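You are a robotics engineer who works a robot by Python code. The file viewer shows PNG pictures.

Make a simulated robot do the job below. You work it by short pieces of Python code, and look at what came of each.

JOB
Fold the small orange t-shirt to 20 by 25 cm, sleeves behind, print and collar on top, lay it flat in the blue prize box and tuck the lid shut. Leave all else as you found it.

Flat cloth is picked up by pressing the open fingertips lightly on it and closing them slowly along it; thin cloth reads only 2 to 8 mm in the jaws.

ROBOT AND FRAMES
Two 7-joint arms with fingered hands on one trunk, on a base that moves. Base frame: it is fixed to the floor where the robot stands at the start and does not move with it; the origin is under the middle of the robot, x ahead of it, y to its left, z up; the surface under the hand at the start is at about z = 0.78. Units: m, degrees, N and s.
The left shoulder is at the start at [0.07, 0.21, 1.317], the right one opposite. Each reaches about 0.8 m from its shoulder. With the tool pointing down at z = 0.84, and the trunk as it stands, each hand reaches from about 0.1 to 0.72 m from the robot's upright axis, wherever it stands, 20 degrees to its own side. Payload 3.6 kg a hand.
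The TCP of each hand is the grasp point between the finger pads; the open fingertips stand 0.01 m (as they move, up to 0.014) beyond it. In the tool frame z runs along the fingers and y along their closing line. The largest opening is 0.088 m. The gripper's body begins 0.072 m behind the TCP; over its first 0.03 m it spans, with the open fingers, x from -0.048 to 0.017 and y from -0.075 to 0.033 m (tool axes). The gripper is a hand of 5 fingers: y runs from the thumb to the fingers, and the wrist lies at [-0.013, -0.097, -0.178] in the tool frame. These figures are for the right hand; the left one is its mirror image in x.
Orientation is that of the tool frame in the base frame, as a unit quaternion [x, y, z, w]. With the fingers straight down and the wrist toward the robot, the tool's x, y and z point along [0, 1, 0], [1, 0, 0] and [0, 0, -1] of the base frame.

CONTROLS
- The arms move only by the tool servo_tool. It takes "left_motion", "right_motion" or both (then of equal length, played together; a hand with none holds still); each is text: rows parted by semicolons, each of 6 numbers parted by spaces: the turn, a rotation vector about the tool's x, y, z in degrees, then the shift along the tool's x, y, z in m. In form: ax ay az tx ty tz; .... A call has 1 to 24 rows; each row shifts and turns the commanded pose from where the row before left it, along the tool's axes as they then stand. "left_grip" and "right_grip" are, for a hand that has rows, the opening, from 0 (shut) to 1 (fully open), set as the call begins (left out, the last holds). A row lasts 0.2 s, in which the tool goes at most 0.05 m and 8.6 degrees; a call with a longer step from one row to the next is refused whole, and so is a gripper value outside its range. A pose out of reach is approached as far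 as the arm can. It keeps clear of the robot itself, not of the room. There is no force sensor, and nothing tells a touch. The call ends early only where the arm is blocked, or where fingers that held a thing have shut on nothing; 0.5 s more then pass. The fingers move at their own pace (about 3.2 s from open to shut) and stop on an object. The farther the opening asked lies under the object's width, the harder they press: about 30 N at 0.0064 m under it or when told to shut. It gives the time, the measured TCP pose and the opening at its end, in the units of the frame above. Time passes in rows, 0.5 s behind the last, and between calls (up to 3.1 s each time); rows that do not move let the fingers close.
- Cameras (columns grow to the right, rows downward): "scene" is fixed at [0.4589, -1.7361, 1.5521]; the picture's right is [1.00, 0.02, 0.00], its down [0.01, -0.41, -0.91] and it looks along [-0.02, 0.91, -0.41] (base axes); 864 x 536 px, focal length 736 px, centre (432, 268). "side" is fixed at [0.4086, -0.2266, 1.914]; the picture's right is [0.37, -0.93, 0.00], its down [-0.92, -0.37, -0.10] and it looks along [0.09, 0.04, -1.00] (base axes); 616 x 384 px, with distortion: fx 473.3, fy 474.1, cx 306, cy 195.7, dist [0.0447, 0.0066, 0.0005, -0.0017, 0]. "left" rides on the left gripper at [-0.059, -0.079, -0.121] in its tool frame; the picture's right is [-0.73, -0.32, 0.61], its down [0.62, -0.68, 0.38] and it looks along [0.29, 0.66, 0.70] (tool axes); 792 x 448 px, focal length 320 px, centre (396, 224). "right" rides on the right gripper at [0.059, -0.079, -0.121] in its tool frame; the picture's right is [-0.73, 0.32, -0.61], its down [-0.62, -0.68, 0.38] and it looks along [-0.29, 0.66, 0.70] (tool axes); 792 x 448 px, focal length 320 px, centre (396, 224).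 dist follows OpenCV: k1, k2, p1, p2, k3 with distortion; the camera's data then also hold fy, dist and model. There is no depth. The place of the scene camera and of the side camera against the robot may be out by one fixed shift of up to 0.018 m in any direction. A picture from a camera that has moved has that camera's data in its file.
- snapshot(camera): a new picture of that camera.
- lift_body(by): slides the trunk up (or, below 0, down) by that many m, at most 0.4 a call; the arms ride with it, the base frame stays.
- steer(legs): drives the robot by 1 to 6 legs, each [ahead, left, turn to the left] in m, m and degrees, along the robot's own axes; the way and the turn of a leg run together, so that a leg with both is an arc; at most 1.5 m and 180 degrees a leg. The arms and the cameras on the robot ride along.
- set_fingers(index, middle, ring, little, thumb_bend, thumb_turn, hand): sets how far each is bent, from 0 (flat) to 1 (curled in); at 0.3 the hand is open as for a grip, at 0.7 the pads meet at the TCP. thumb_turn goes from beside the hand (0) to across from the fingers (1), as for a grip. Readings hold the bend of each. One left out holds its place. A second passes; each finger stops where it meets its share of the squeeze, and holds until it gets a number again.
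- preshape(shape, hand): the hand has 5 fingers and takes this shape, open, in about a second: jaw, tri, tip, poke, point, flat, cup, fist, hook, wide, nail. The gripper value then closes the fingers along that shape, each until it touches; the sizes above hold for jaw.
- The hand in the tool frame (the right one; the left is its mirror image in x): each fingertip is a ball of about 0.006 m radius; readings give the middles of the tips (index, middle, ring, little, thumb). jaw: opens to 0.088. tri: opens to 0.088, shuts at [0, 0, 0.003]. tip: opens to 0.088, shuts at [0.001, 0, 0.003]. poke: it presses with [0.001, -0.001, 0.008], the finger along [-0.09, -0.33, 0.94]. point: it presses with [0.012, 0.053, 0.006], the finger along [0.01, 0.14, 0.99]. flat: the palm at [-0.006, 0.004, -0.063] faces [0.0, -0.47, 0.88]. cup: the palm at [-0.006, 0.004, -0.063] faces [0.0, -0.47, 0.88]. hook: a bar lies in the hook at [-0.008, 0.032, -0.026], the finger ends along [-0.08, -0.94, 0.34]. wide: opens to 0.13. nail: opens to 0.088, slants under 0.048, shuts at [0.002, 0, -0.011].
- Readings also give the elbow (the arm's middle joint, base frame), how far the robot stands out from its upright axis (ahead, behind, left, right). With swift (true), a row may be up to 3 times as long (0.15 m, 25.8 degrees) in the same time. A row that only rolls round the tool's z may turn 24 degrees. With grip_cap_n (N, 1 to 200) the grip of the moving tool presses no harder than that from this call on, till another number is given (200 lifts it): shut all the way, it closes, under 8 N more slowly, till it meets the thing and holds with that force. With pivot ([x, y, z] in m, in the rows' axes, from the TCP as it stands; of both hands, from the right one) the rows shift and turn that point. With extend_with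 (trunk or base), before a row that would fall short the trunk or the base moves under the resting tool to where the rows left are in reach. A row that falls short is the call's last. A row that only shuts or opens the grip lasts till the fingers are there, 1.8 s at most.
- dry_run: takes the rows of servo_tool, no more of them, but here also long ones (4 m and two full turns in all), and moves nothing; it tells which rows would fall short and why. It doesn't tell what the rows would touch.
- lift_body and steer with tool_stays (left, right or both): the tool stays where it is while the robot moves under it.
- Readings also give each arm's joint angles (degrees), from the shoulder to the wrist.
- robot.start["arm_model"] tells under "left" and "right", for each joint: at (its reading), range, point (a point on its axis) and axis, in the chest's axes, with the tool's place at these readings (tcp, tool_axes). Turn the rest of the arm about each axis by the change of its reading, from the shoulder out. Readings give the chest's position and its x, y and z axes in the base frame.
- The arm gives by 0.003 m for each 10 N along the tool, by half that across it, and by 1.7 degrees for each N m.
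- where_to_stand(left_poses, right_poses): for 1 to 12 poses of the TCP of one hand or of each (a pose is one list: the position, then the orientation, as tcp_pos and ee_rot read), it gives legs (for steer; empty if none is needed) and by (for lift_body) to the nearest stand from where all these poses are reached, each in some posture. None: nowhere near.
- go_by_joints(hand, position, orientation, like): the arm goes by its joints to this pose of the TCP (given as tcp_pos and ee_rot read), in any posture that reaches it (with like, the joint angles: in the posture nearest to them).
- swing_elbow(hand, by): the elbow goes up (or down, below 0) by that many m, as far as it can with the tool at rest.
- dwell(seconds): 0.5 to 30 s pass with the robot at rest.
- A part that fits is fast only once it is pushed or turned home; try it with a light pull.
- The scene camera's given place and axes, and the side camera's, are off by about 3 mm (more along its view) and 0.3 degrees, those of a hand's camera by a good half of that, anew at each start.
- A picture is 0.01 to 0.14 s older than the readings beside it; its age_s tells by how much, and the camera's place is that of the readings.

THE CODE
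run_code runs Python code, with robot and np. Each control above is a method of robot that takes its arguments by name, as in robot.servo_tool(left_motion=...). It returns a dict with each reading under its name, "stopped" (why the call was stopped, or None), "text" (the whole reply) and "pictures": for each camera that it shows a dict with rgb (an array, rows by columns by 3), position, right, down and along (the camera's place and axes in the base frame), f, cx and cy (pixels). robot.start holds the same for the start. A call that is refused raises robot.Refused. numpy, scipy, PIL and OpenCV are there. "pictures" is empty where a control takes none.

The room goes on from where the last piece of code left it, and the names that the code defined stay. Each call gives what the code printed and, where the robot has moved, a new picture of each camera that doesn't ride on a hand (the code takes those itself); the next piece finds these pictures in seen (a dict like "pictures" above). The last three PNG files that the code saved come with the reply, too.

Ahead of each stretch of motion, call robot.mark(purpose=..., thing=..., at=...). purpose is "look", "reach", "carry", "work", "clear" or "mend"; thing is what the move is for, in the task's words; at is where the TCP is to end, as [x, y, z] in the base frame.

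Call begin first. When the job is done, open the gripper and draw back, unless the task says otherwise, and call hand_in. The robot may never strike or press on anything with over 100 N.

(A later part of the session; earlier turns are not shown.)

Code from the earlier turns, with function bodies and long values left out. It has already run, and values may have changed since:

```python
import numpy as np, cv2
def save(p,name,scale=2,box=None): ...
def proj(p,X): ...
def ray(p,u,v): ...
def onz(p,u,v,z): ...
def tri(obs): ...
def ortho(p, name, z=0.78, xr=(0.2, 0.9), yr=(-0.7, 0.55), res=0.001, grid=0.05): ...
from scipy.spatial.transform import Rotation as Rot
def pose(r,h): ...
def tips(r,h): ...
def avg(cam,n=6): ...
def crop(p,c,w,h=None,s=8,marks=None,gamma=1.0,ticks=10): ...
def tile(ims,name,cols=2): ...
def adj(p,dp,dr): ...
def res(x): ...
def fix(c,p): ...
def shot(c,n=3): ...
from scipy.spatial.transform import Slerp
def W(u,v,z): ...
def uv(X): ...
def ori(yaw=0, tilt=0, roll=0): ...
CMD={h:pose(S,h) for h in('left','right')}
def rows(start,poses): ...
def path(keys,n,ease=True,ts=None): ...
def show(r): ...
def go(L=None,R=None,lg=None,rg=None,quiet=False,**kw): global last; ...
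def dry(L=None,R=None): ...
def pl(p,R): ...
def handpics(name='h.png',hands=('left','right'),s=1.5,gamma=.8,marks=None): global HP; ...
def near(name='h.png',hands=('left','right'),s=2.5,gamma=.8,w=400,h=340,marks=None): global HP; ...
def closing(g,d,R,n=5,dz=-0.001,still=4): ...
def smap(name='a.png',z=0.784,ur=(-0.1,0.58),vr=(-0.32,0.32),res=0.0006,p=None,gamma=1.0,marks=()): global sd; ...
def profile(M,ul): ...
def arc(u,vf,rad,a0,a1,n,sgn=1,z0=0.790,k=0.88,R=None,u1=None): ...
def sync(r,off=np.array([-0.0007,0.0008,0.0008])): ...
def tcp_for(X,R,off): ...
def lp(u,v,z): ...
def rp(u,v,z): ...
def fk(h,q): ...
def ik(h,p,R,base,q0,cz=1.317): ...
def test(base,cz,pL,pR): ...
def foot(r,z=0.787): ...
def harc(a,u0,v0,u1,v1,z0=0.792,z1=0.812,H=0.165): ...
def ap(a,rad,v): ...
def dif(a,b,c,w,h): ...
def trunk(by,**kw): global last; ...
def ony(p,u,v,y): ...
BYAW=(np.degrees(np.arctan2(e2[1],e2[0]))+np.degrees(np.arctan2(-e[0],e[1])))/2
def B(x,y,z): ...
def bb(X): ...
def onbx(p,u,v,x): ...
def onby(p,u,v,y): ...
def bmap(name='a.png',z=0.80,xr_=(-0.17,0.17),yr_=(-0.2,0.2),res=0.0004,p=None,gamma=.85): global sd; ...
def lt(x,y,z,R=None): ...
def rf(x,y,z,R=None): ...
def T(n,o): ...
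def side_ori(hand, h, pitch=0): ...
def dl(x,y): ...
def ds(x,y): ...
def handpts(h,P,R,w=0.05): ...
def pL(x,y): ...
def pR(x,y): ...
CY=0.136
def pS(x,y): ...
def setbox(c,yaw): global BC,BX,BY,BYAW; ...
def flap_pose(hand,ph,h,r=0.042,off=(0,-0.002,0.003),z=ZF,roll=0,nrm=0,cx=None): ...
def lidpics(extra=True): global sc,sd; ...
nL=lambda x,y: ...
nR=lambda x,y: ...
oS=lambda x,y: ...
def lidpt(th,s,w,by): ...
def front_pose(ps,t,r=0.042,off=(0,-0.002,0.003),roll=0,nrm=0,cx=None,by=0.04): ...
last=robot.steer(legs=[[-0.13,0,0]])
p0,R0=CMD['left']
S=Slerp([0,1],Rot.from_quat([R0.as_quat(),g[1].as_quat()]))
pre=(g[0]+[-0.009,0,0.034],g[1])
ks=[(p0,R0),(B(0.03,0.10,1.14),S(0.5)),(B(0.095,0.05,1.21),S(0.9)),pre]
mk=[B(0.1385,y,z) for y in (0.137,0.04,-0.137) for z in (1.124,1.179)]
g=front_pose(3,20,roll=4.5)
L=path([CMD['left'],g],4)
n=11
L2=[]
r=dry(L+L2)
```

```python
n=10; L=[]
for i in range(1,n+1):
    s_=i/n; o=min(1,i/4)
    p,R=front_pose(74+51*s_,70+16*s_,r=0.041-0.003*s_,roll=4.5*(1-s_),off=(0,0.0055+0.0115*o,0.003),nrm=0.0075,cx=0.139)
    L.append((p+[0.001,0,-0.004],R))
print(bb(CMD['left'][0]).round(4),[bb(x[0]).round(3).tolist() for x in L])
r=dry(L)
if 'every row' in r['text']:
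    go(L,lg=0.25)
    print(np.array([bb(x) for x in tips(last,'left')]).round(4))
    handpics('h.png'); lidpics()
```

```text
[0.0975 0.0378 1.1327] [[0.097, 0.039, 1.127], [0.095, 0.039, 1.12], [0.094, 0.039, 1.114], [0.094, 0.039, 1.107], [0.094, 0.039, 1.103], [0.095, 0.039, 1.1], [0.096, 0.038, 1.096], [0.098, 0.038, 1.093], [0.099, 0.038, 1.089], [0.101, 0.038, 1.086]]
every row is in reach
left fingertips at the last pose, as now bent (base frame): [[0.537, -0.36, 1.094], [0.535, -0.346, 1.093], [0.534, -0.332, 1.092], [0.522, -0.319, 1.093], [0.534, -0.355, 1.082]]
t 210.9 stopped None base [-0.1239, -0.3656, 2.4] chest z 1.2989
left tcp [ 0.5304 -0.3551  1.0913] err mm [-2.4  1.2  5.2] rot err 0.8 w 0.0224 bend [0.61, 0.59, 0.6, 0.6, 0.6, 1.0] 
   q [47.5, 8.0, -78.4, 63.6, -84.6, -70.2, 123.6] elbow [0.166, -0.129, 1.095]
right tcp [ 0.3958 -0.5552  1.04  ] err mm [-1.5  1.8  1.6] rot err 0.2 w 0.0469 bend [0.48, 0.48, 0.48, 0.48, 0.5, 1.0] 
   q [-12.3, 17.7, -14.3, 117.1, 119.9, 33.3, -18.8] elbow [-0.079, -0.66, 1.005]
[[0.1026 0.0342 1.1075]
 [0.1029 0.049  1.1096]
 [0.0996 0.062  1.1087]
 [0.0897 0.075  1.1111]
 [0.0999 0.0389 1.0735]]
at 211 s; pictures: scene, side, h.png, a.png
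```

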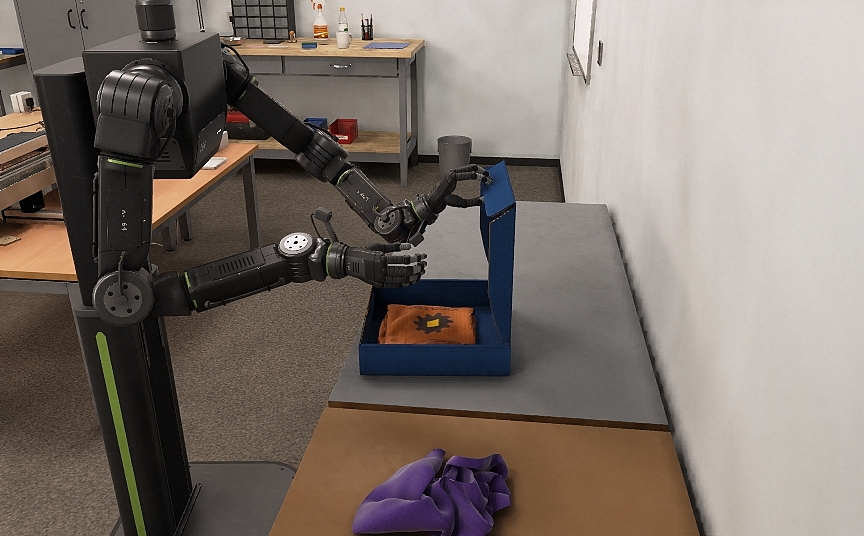

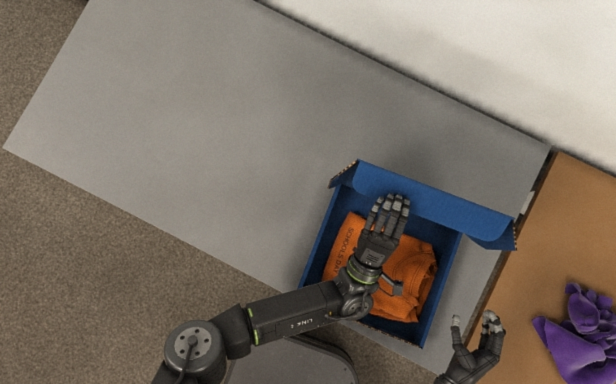

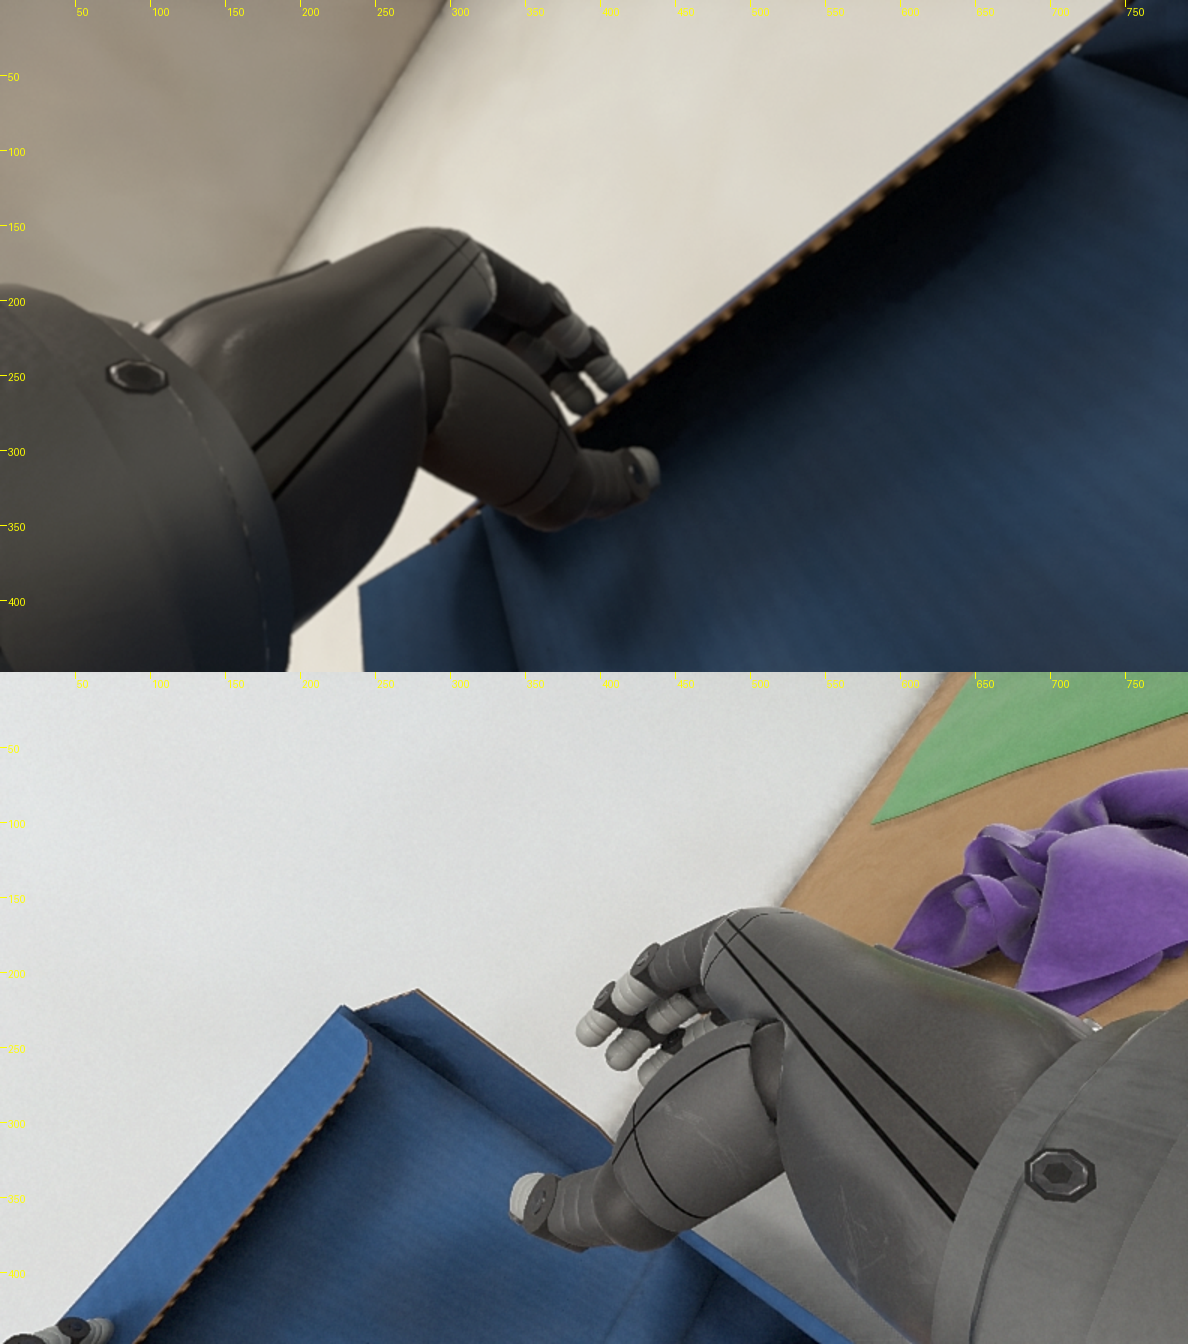

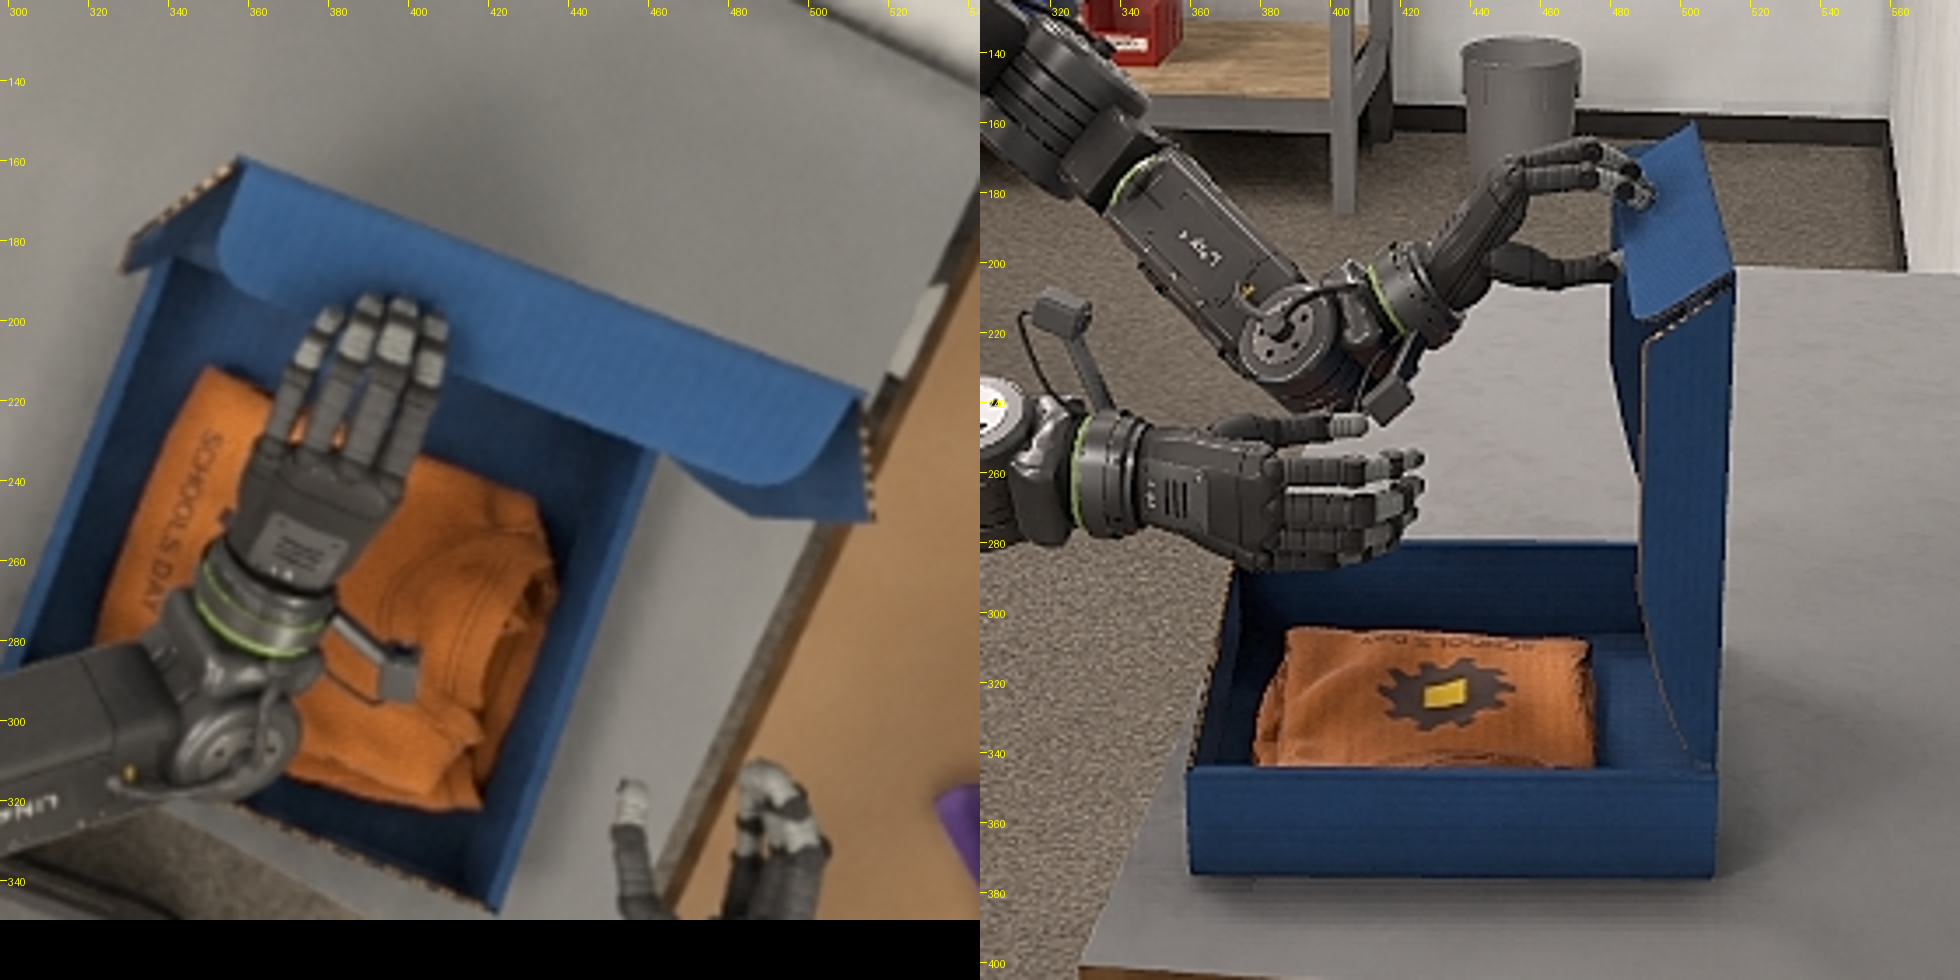

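```python
def fp(ps,t,r,dz):
    p,R=front_pose(ps,t,r=r,off=(0,0.017,0.003),nrm=0.0075,cx=0.139); return (p+[0.001,0,dz],R)
L=path([CMD['left'],fp(131,87,0.0375,-0.0042),fp(138,88,0.037,-0.0045)],4)
r=dry(L)
if 'every row' in r['text']:
    go(L)
    print(np.array([bb(x) for x in tips(last,'left')]).round(4))
    lidpics()
```

```text
every row is in reach
left fingertips at the last pose, as now bent (base frame): [[0.541, -0.36, 1.096], [0.541, -0.345, 1.098], [0.538, -0.332, 1.097], [0.527, -0.319, 1.099], [0.539, -0.355, 1.062]]
t 212.4 stopped None base [-0.1239, -0.3656, 2.4] chest z 1.2997
left tcp [ 0.5363 -0.355   1.0817] err mm [-2.1  1.3  3.1] rot err 0.4 w 0.0214 bend [0.6, 0.59, 0.6, 0.6, 0.6, 1.0] 
   q [46.7, 5.2, -77.2, 56.9, -89.2, -70.8, 128.4] elbow [0.164, -0.144, 1.093]
right tcp [ 0.3959 -0.5552  1.0398] err mm [-1.4  1.8  1.4] rot err 0.2 w 0.0469 bend [0.48, 0.48, 0.48, 0.48, 0.5, 1.0] 
   q [-12.4, 17.6, -14.2, 117.0, 119.7, 33.2, -18.6] elbow [-0.08, -0.66, 1.006]
[[0.1089 0.0341 1.0988]
 [0.1098 0.0488 1.0983]
 [0.1049 0.0621 1.0991]
 [0.0949 0.0751 1.1012]
 [0.1071 0.0394 1.0647]]
at 212 s; pictures: scene, side, a.png
```

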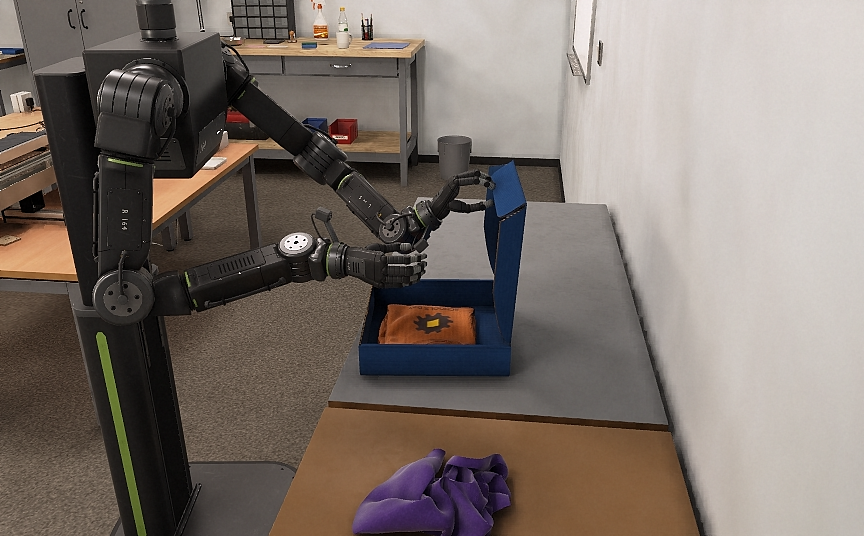

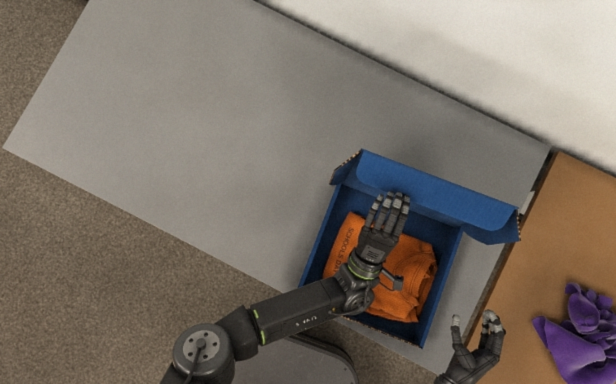

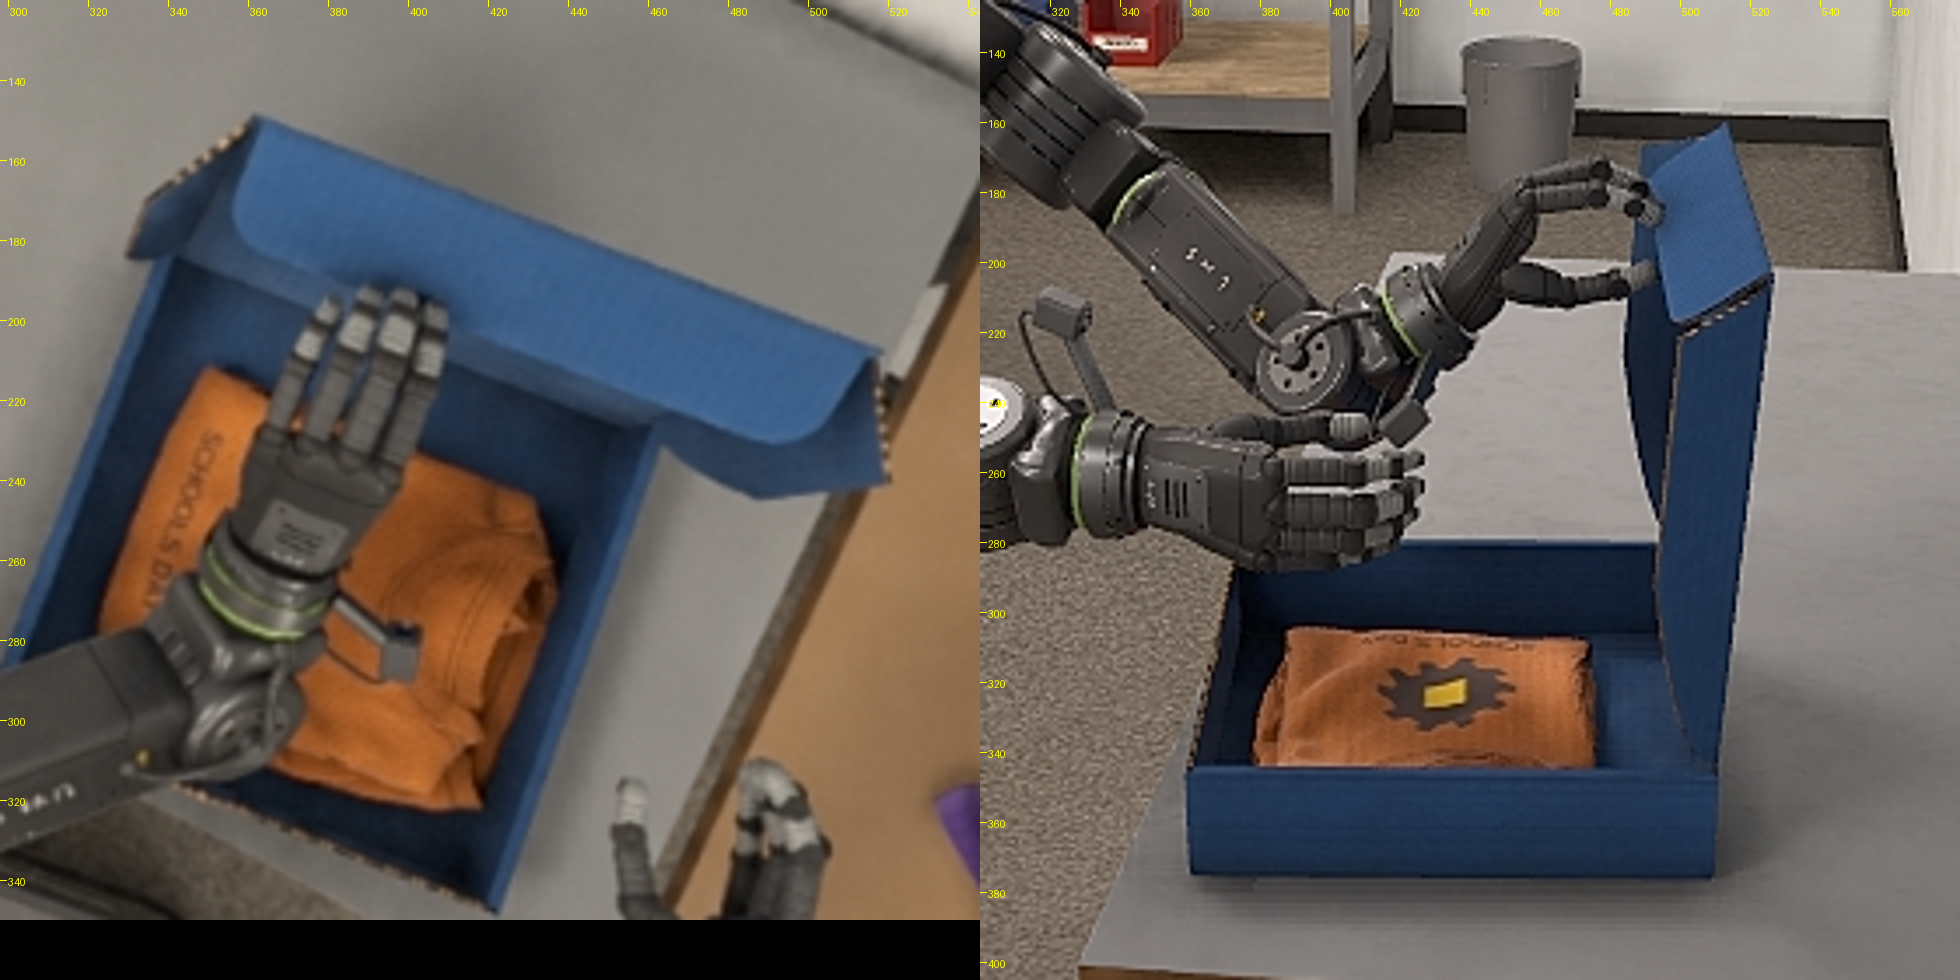

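```python
def fp2(ps,t,r,cx,dz=0):
    p,R=front_pose(ps,t,r=r,off=(0,0.017,0.003),nrm=0.0075,cx=cx); return (p+[0.001,0,dz],R)
k4=fp2(58,76,0.052,0.139)
ks=[CMD['left'],fp2(110,85,0.050,0.148,-0.002),fp2(90,81,0.050,0.141,-0.001),fp2(72,78,0.050,0.139),k4,(k4[0]+[-0.045,0.012,0.008],ori(BYAW-5,74,0))]
L=path(ks,13,ts=[0,1,2,3,3.8,5.5])
print([bb(x[0]).round(3).tolist() for x in L])
r=dry(L)
if 'every row' in r['text']:
    robot.mark(purpose='clear',thing='front tuck flap of the box lid',at=L[-1][0].tolist())
    go(L)
    robot.mark(purpose='reach',thing='side flaps of the box lid (one finger each, to lower the lid)',at=lidpt(90,0.235,0.04,-0.17).tolist())
    robot.preshape(shape='poke',hand='left'); last=robot.preshape(shape='poke',hand='right'); show(last)
    print(last['left_fingertips'],last['right_fingertips'])
    handpics('h.png'); lidpics()
```

```text
[[0.104, 0.038, 1.082], [0.1, 0.038, 1.087], [0.096, 0.038, 1.093], [0.091, 0.038, 1.102], [0.087, 0.038, 1.112], [0.088, 0.038, 1.121], [0.089, 0.038, 1.129], [0.093, 0.038, 1.138], [0.093, 0.038, 1.143], [0.085, 0.041, 1.146], [0.073, 0.044, 1.147], [0.06, 0.047, 1.148], [0.049, 0.05, 1.149]]
every row is in reach
left fingertips at the last pose, as now bent (base frame): [[0.486, -0.348, 1.165], [0.489, -0.334, 1.165], [0.486, -0.32, 1.166], [0.477, -0.306, 1.171], [0.477, -0.342, 1.133]]
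t 215.5 stopped None base [-0.1239, -0.3656, 2.4] chest z 1.2997
left tcp [ 0.4788 -0.3422  1.1502] err mm [-1.4  2.2  1.6] rot err 0.4 w 0.0224 bend [0.6, 0.61, 0.6, 0.6, 0.6, 1.0] 
   q [42.8, 21.6, -68.6, 100.5, -63.3, -60.1, 94.2] elbow [0.14, -0.056, 1.09]
right tcp [ 0.3961 -0.5549  1.0398] err mm [-1.2  2.1  1.4] rot err 0.2 w 0.0469 bend [0.48, 0.48, 0.48, 0.48, 0.5, 1.0] 
   q [-12.4, 17.6, -14.2, 117.1, 119.7, 33.2, -18.6] elbow [-0.08, -0.66, 1.006]
t 218.7 stopped None base [-0.1239, -0.3656, 2.4] chest z 1.2997
left tcp [ 0.4791 -0.3425  1.1503] err mm [-1.1  1.9  1.7] rot err 0.4 w 0.0 bend [0.71, 0.93, 0.95, 0.96, 1.0, 1.0] 
   q [42.8, 21.6, -68.6, 100.5, -63.3, -60.0, 94.3] elbow [0.141, -0.056, 1.09]
right tcp [ 0.3963 -0.5549  1.0396] err mm [-1.   2.1  1.2] rot err 0.2 w 0.0 bend [0.62, 0.91, 0.92, 0.92, 0.0, 0.07] 
   q [-12.4, 17.6, -14.2, 117.1, 119.7, 33.2, -18.6] elbow [-0.08, -0.66, 1.006]
[[-0.0017, 0.0008, 0.0032], [0.0087, -0.003, -0.0388], [0.0215, -0.0058, -0.0467], [0.0316, -0.0065, -0.0516], [-0.0059, -0.0029, -0.0348]] [[0.0, 0.01, 0.0048], [-0.0068, -0.0033, -0.0372], [-0.0214, -0.0053, -0.0433], [-0.0323, -0.0066, -0.0463], [0.0282, 0.0339, -0.0267]]
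at 219 s; pictures: scene, side, h.png, a.png
```

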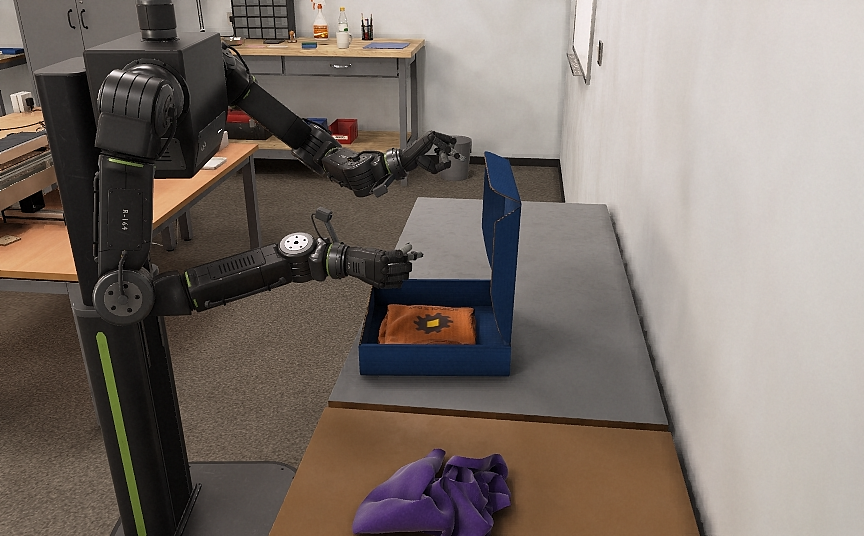

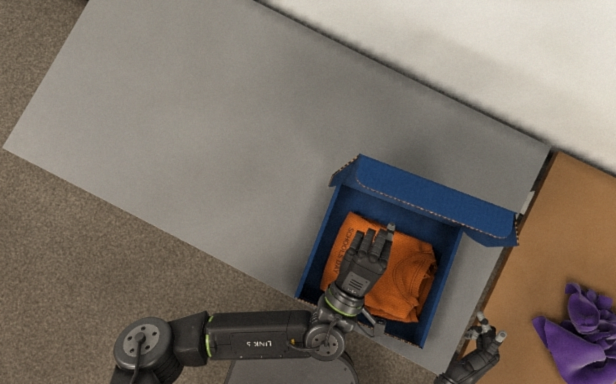

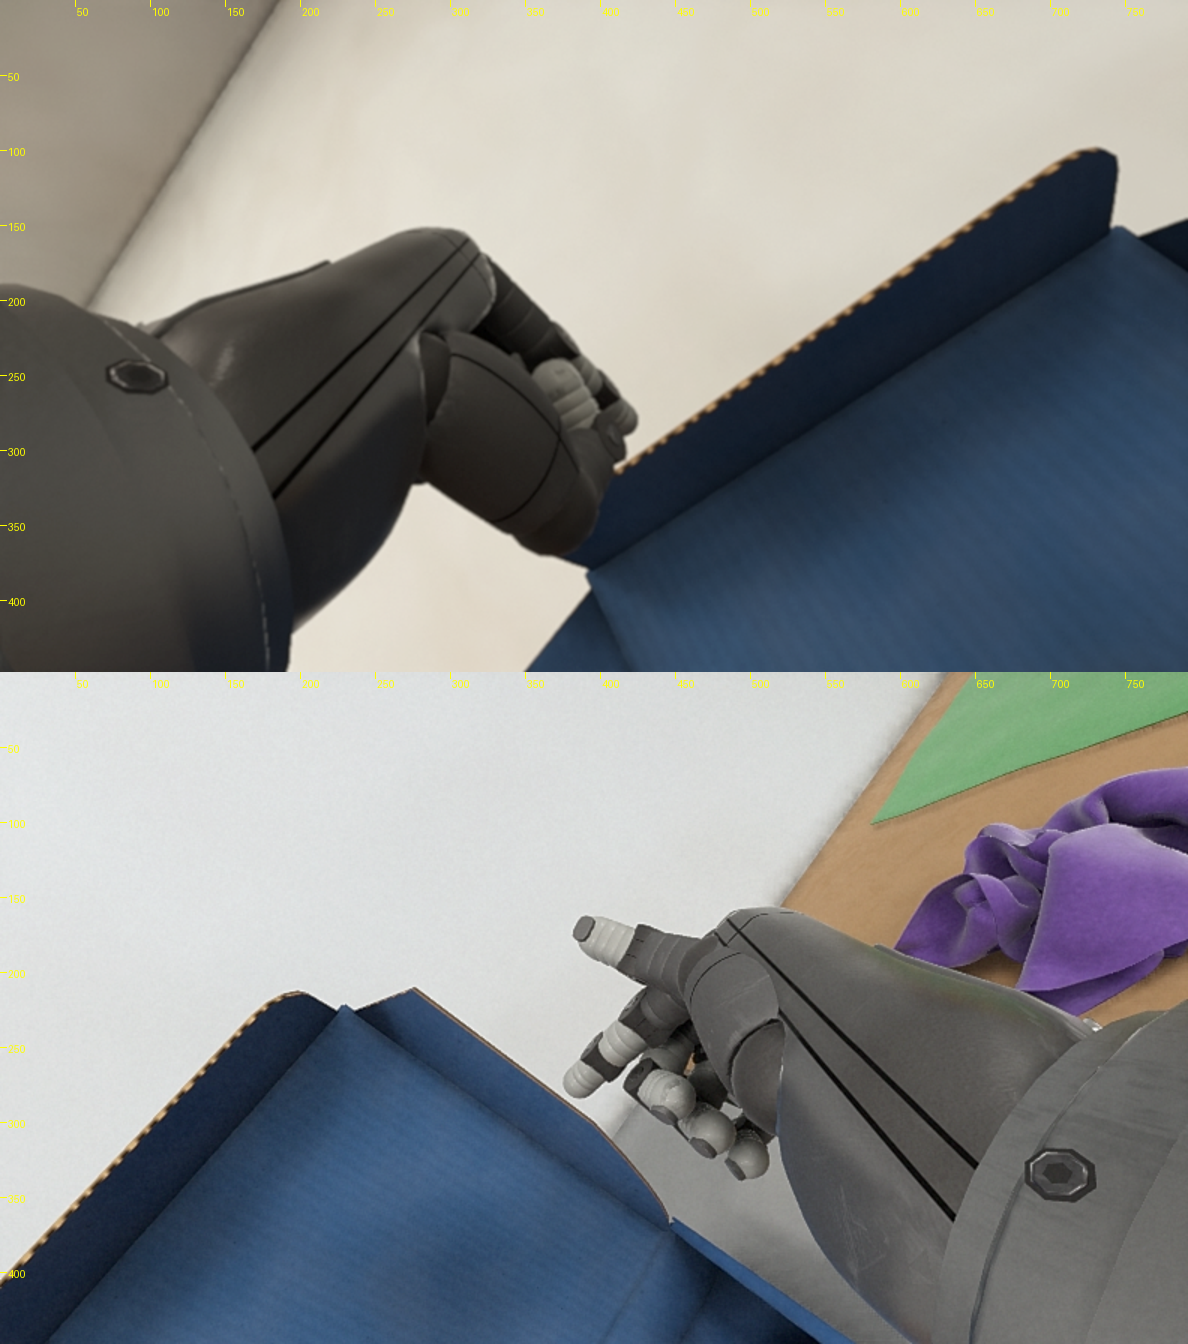

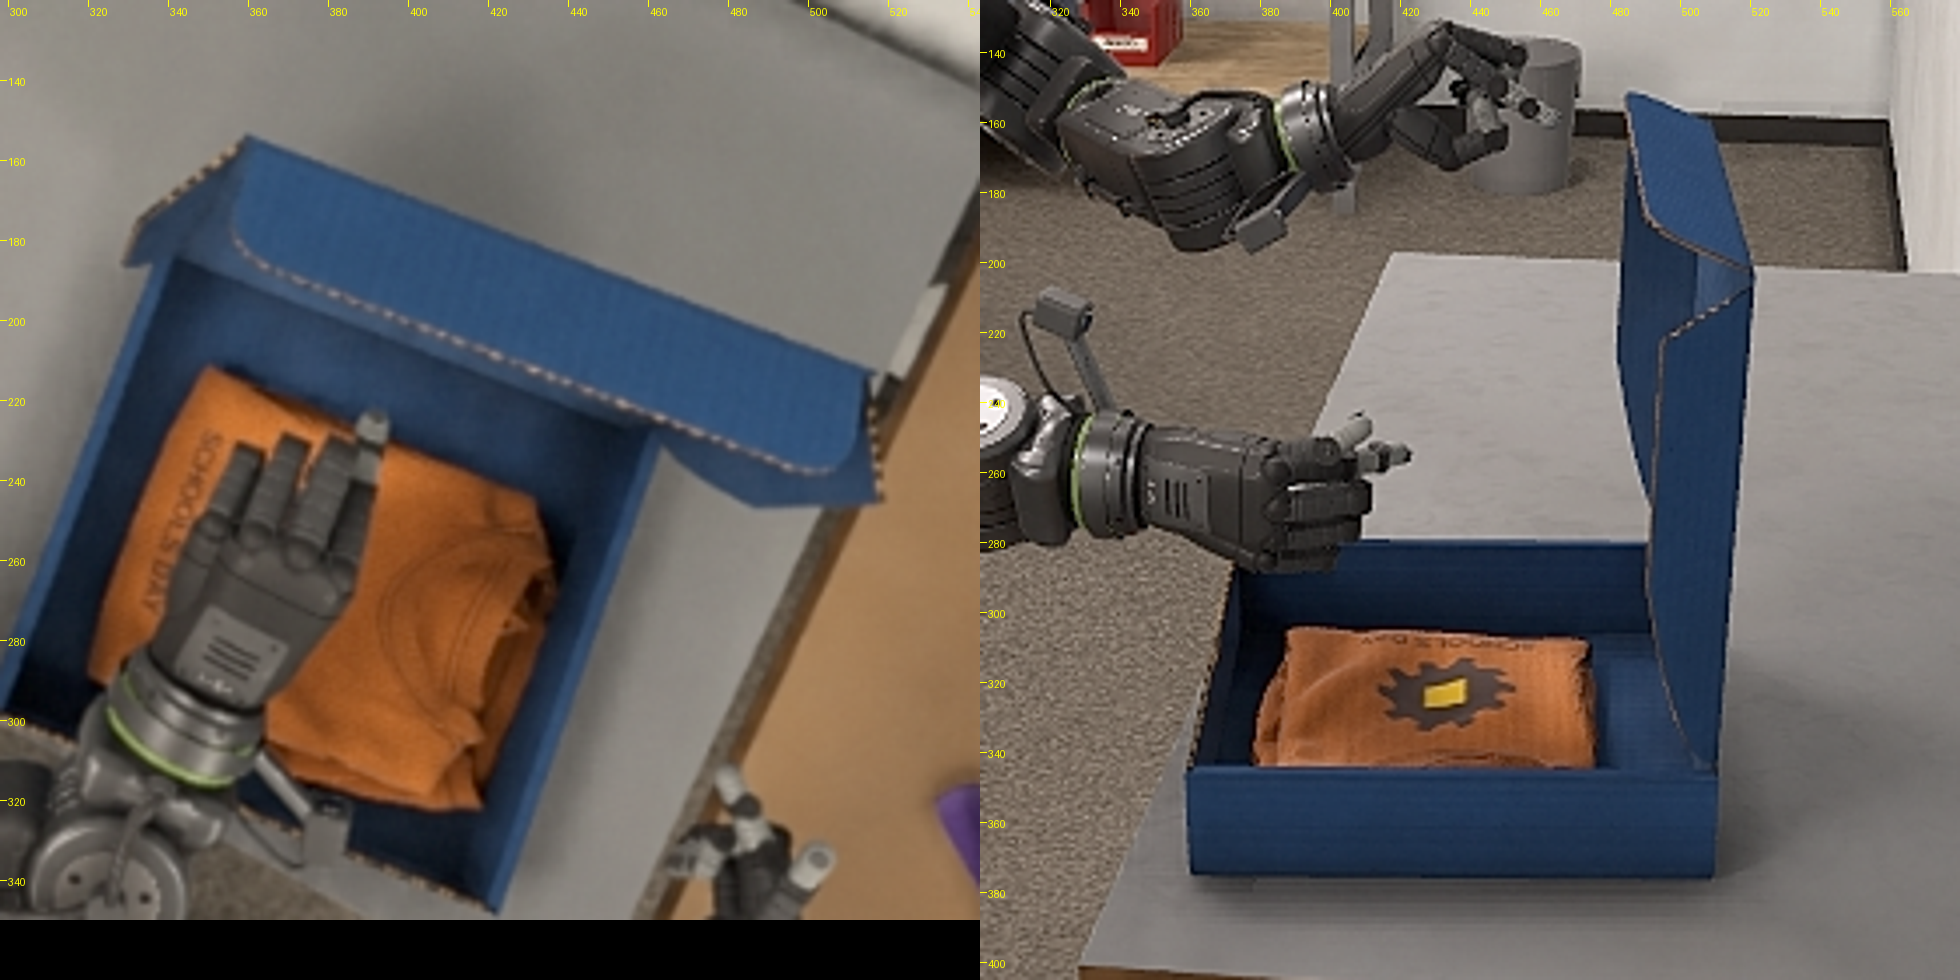

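```python
for nm,(x,y,z) in dict(Lc=(247,135,1.125),Rc=(876,374,1.125),Lf=(138,222,1.098),Rf=(884,503,1.098),fr=(497,914,0.846)).items(): print(nm,bb(onz(*oS(x,y),z)).round(4))
OFFB={'left':np.array([-0.0017,0.0008,0.0032]),'right':np.array([0.0017,0.0008,0.0032])}
ERR=np.array([-0.001,0.002,0.0013])
SC_=0.232
def poke_side(hand,th,ph,r,h,pitch,gap=0,s=SC_):
    sg=1 if hand=='left' else -1; a=np.radians(ph); nr=0.0075+gap
    X=lidpt(th,s,r*np.sin(a)-nr*np.cos(a),sg*(CY+r*np.cos(a)+nr*np.sin(a)))-ERR
    R=side_ori(hand,h,pitch); return (X-R.apply(OFFB[hand]),R)
TH0=91.0
A={};Bq={};Cq={}
for hand,sg in (('left',1),('right',-1)):
    pre=poke_side(hand,TH0,56,0.041,30,5,gap=0.012); p0,R0=CMD[hand]
    S=Slerp([0,1],Rot.from_quat([R0.as_quat(),pre[1].as_quat()]))
    if hand=='left': ks=[(p0,R0),(B(0.052,0.16,1.125),S(0.55)),(B(0.095,0.202,1.085),S(0.9)),pre]
    else: ks=[(p0,R0),(B(0.04,-0.195,1.06),S(0.55)),(B(0.095,-0.204,1.074),S(0.9)),pre]
    A[hand]=path(ks,17,ts=[0,3,4.8,5.8])
    print(hand,[bb(x[0]).round(3).tolist() for x in A[hand]])
    Bq[hand]=[poke_side(hand,TH0,56,0.041,30,5,gap=0.004)]+[poke_side(hand,TH0-3*u,56+42*u,0.041-0.005*u,30-4*u,5) for u in np.linspace(0.1,1,6)]
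    Cq[hand]=[poke_side(hand,88-74*u,98,0.036,26-16*u,5+10*u) for u in np.linspace(1/17,1,17)]
r=dry(A['left']+Bq['left'],A['right']+Bq['right'])
r=dry([A['left'][k] for k in (4,8,12,16)]+Bq['left'][-1:]+Cq['left'],[A['right'][k] for k in (4,8,12,16)]+Bq['right'][-1:]+Cq['right'])
```

```text
Lc [0.1467 0.1386 1.125 ]
Rc [ 0.1477 -0.1359  1.125 ]
Lf [0.1002 0.1677 1.098 ]
Rf [ 0.1035 -0.167   1.098 ]
fr [-0.1417 -0.149   0.846 ]
left [[0.049, 0.059, 1.149], [0.049, 0.069, 1.148], [0.049, 0.081, 1.147], [0.049, 0.095, 1.145], [0.05, 0.109, 1.142], [0.05, 0.123, 1.138], [0.051, 0.137, 1.134], [0.051, 0.151, 1.129], [0.053, 0.163, 1.123], [0.059, 0.177, 1.114], [0.07, 0.189, 1.103], [0.083, 0.198, 1.093], [0.093, 0.202, 1.086], [0.102, 0.2, 1.082], [0.11, 0.192, 1.079], [0.117, 0.184, 1.077], [0.122, 0.176, 1.076]]
right [[-0.031, -0.165, 1.04], [-0.025, -0.168, 1.041], [-0.019, -0.172, 1.043], [-0.011, -0.176, 1.046], [-0.002, -0.181, 1.048], [0.009, -0.185, 1.051], [0.02, -0.189, 1.054], [0.031, -0.193, 1.058], [0.043, -0.196, 1.061], [0.056, -0.199, 1.065], [0.07, -0.201, 1.069], [0.082, -0.203, 1.072], [0.093, -0.204, 1.074], [0.103, -0.201, 1.075], [0.111, -0.194, 1.075], [0.117, -0.186, 1.076], [0.122, -0.18, 1.076]]
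every row is in reach
left fingertips at the last pose, as now bent (base frame): [[0.528, -0.256, 1.077], [0.507, -0.219, 1.071], [0.5, -0.212, 1.058], [0.497, -0.208, 1.048], [0.51, -0.225, 1.084]]
right fingertips at the last pose, as now bent (base frame): [[0.539, -0.536, 1.075], [0.509, -0.568, 1.072], [0.503, -0.574, 1.059], [0.5, -0.578, 1.048], [0.548, -0.572, 1.106]]
every row is in reach
left fingertips at the last pose, as now bent (base frame): [[0.34, -0.257, 0.866], [0.329, -0.215, 0.868], [0.324, -0.205, 0.857], [0.322, -0.197, 0.848], [0.331, -0.223, 0.88]]
right fingertips at the last pose, as now bent (base frame): [[0.351, -0.534, 0.865], [0.331, -0.574, 0.869], [0.326, -0.583, 0.857], [0.324, -0.589, 0.847], [0.371, -0.561, 0.9]]
at 219 s; pictures: scene, side
```

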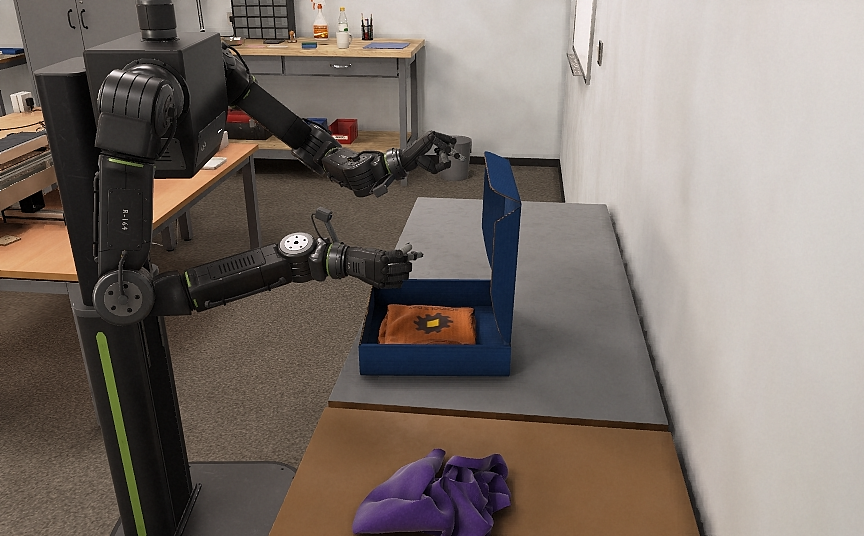

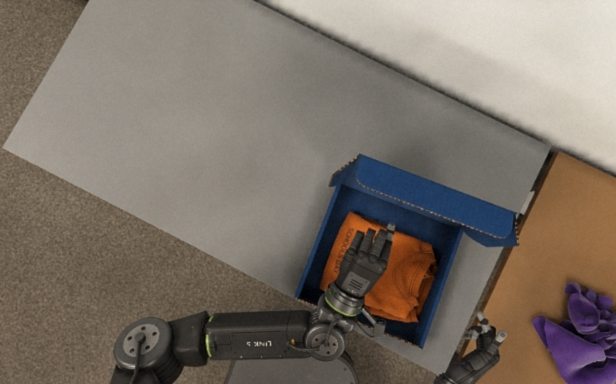

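```python
go(A['left'],A['right'])
print(last['left_fingertips'],last['right_fingertips'])
handpics('h.png'); lidpics()
```

```text
t 222.7 stopped None base [-0.1239, -0.3656, 2.4] chest z 1.2998
left tcp [ 0.5528 -0.2167  1.0771] err mm [-0.1  2.   1.4] rot err 0.2 w 0.0 bend [0.71, 0.93, 0.95, 0.96, 1.0, 1.0] 
   q [38.6, 34.3, -48.1, 80.7, -16.3, -6.6, 152.8] elbow [0.11, 0.01, 1.105]
right tcp [ 0.5537 -0.5719  1.0774] err mm [-0.7  1.9  1.7] rot err 0.4 w 0.0 bend [0.71, 0.93, 0.95, 0.96, 1.0, 1.0] 
   q [32.4, 45.1, -40.6, 82.1, 142.5, 0.3, -2.2] elbow [0.1019, -0.771, 1.118]
[[-0.0017, 0.0008, 0.0032], [0.0087, -0.003, -0.0388], [0.0215, -0.0058, -0.0467], [0.0316, -0.0065, -0.0516], [-0.0059, -0.0029, -0.0348]] [[0.003, 0.001, 0.0037], [-0.0079, -0.0026, -0.0394], [-0.0213, -0.0061, -0.0451], [-0.0309, -0.0069, -0.0514], [0.0052, -0.001, -0.0336]]
at 223 s; pictures: scene, side, h.png, a.png
```

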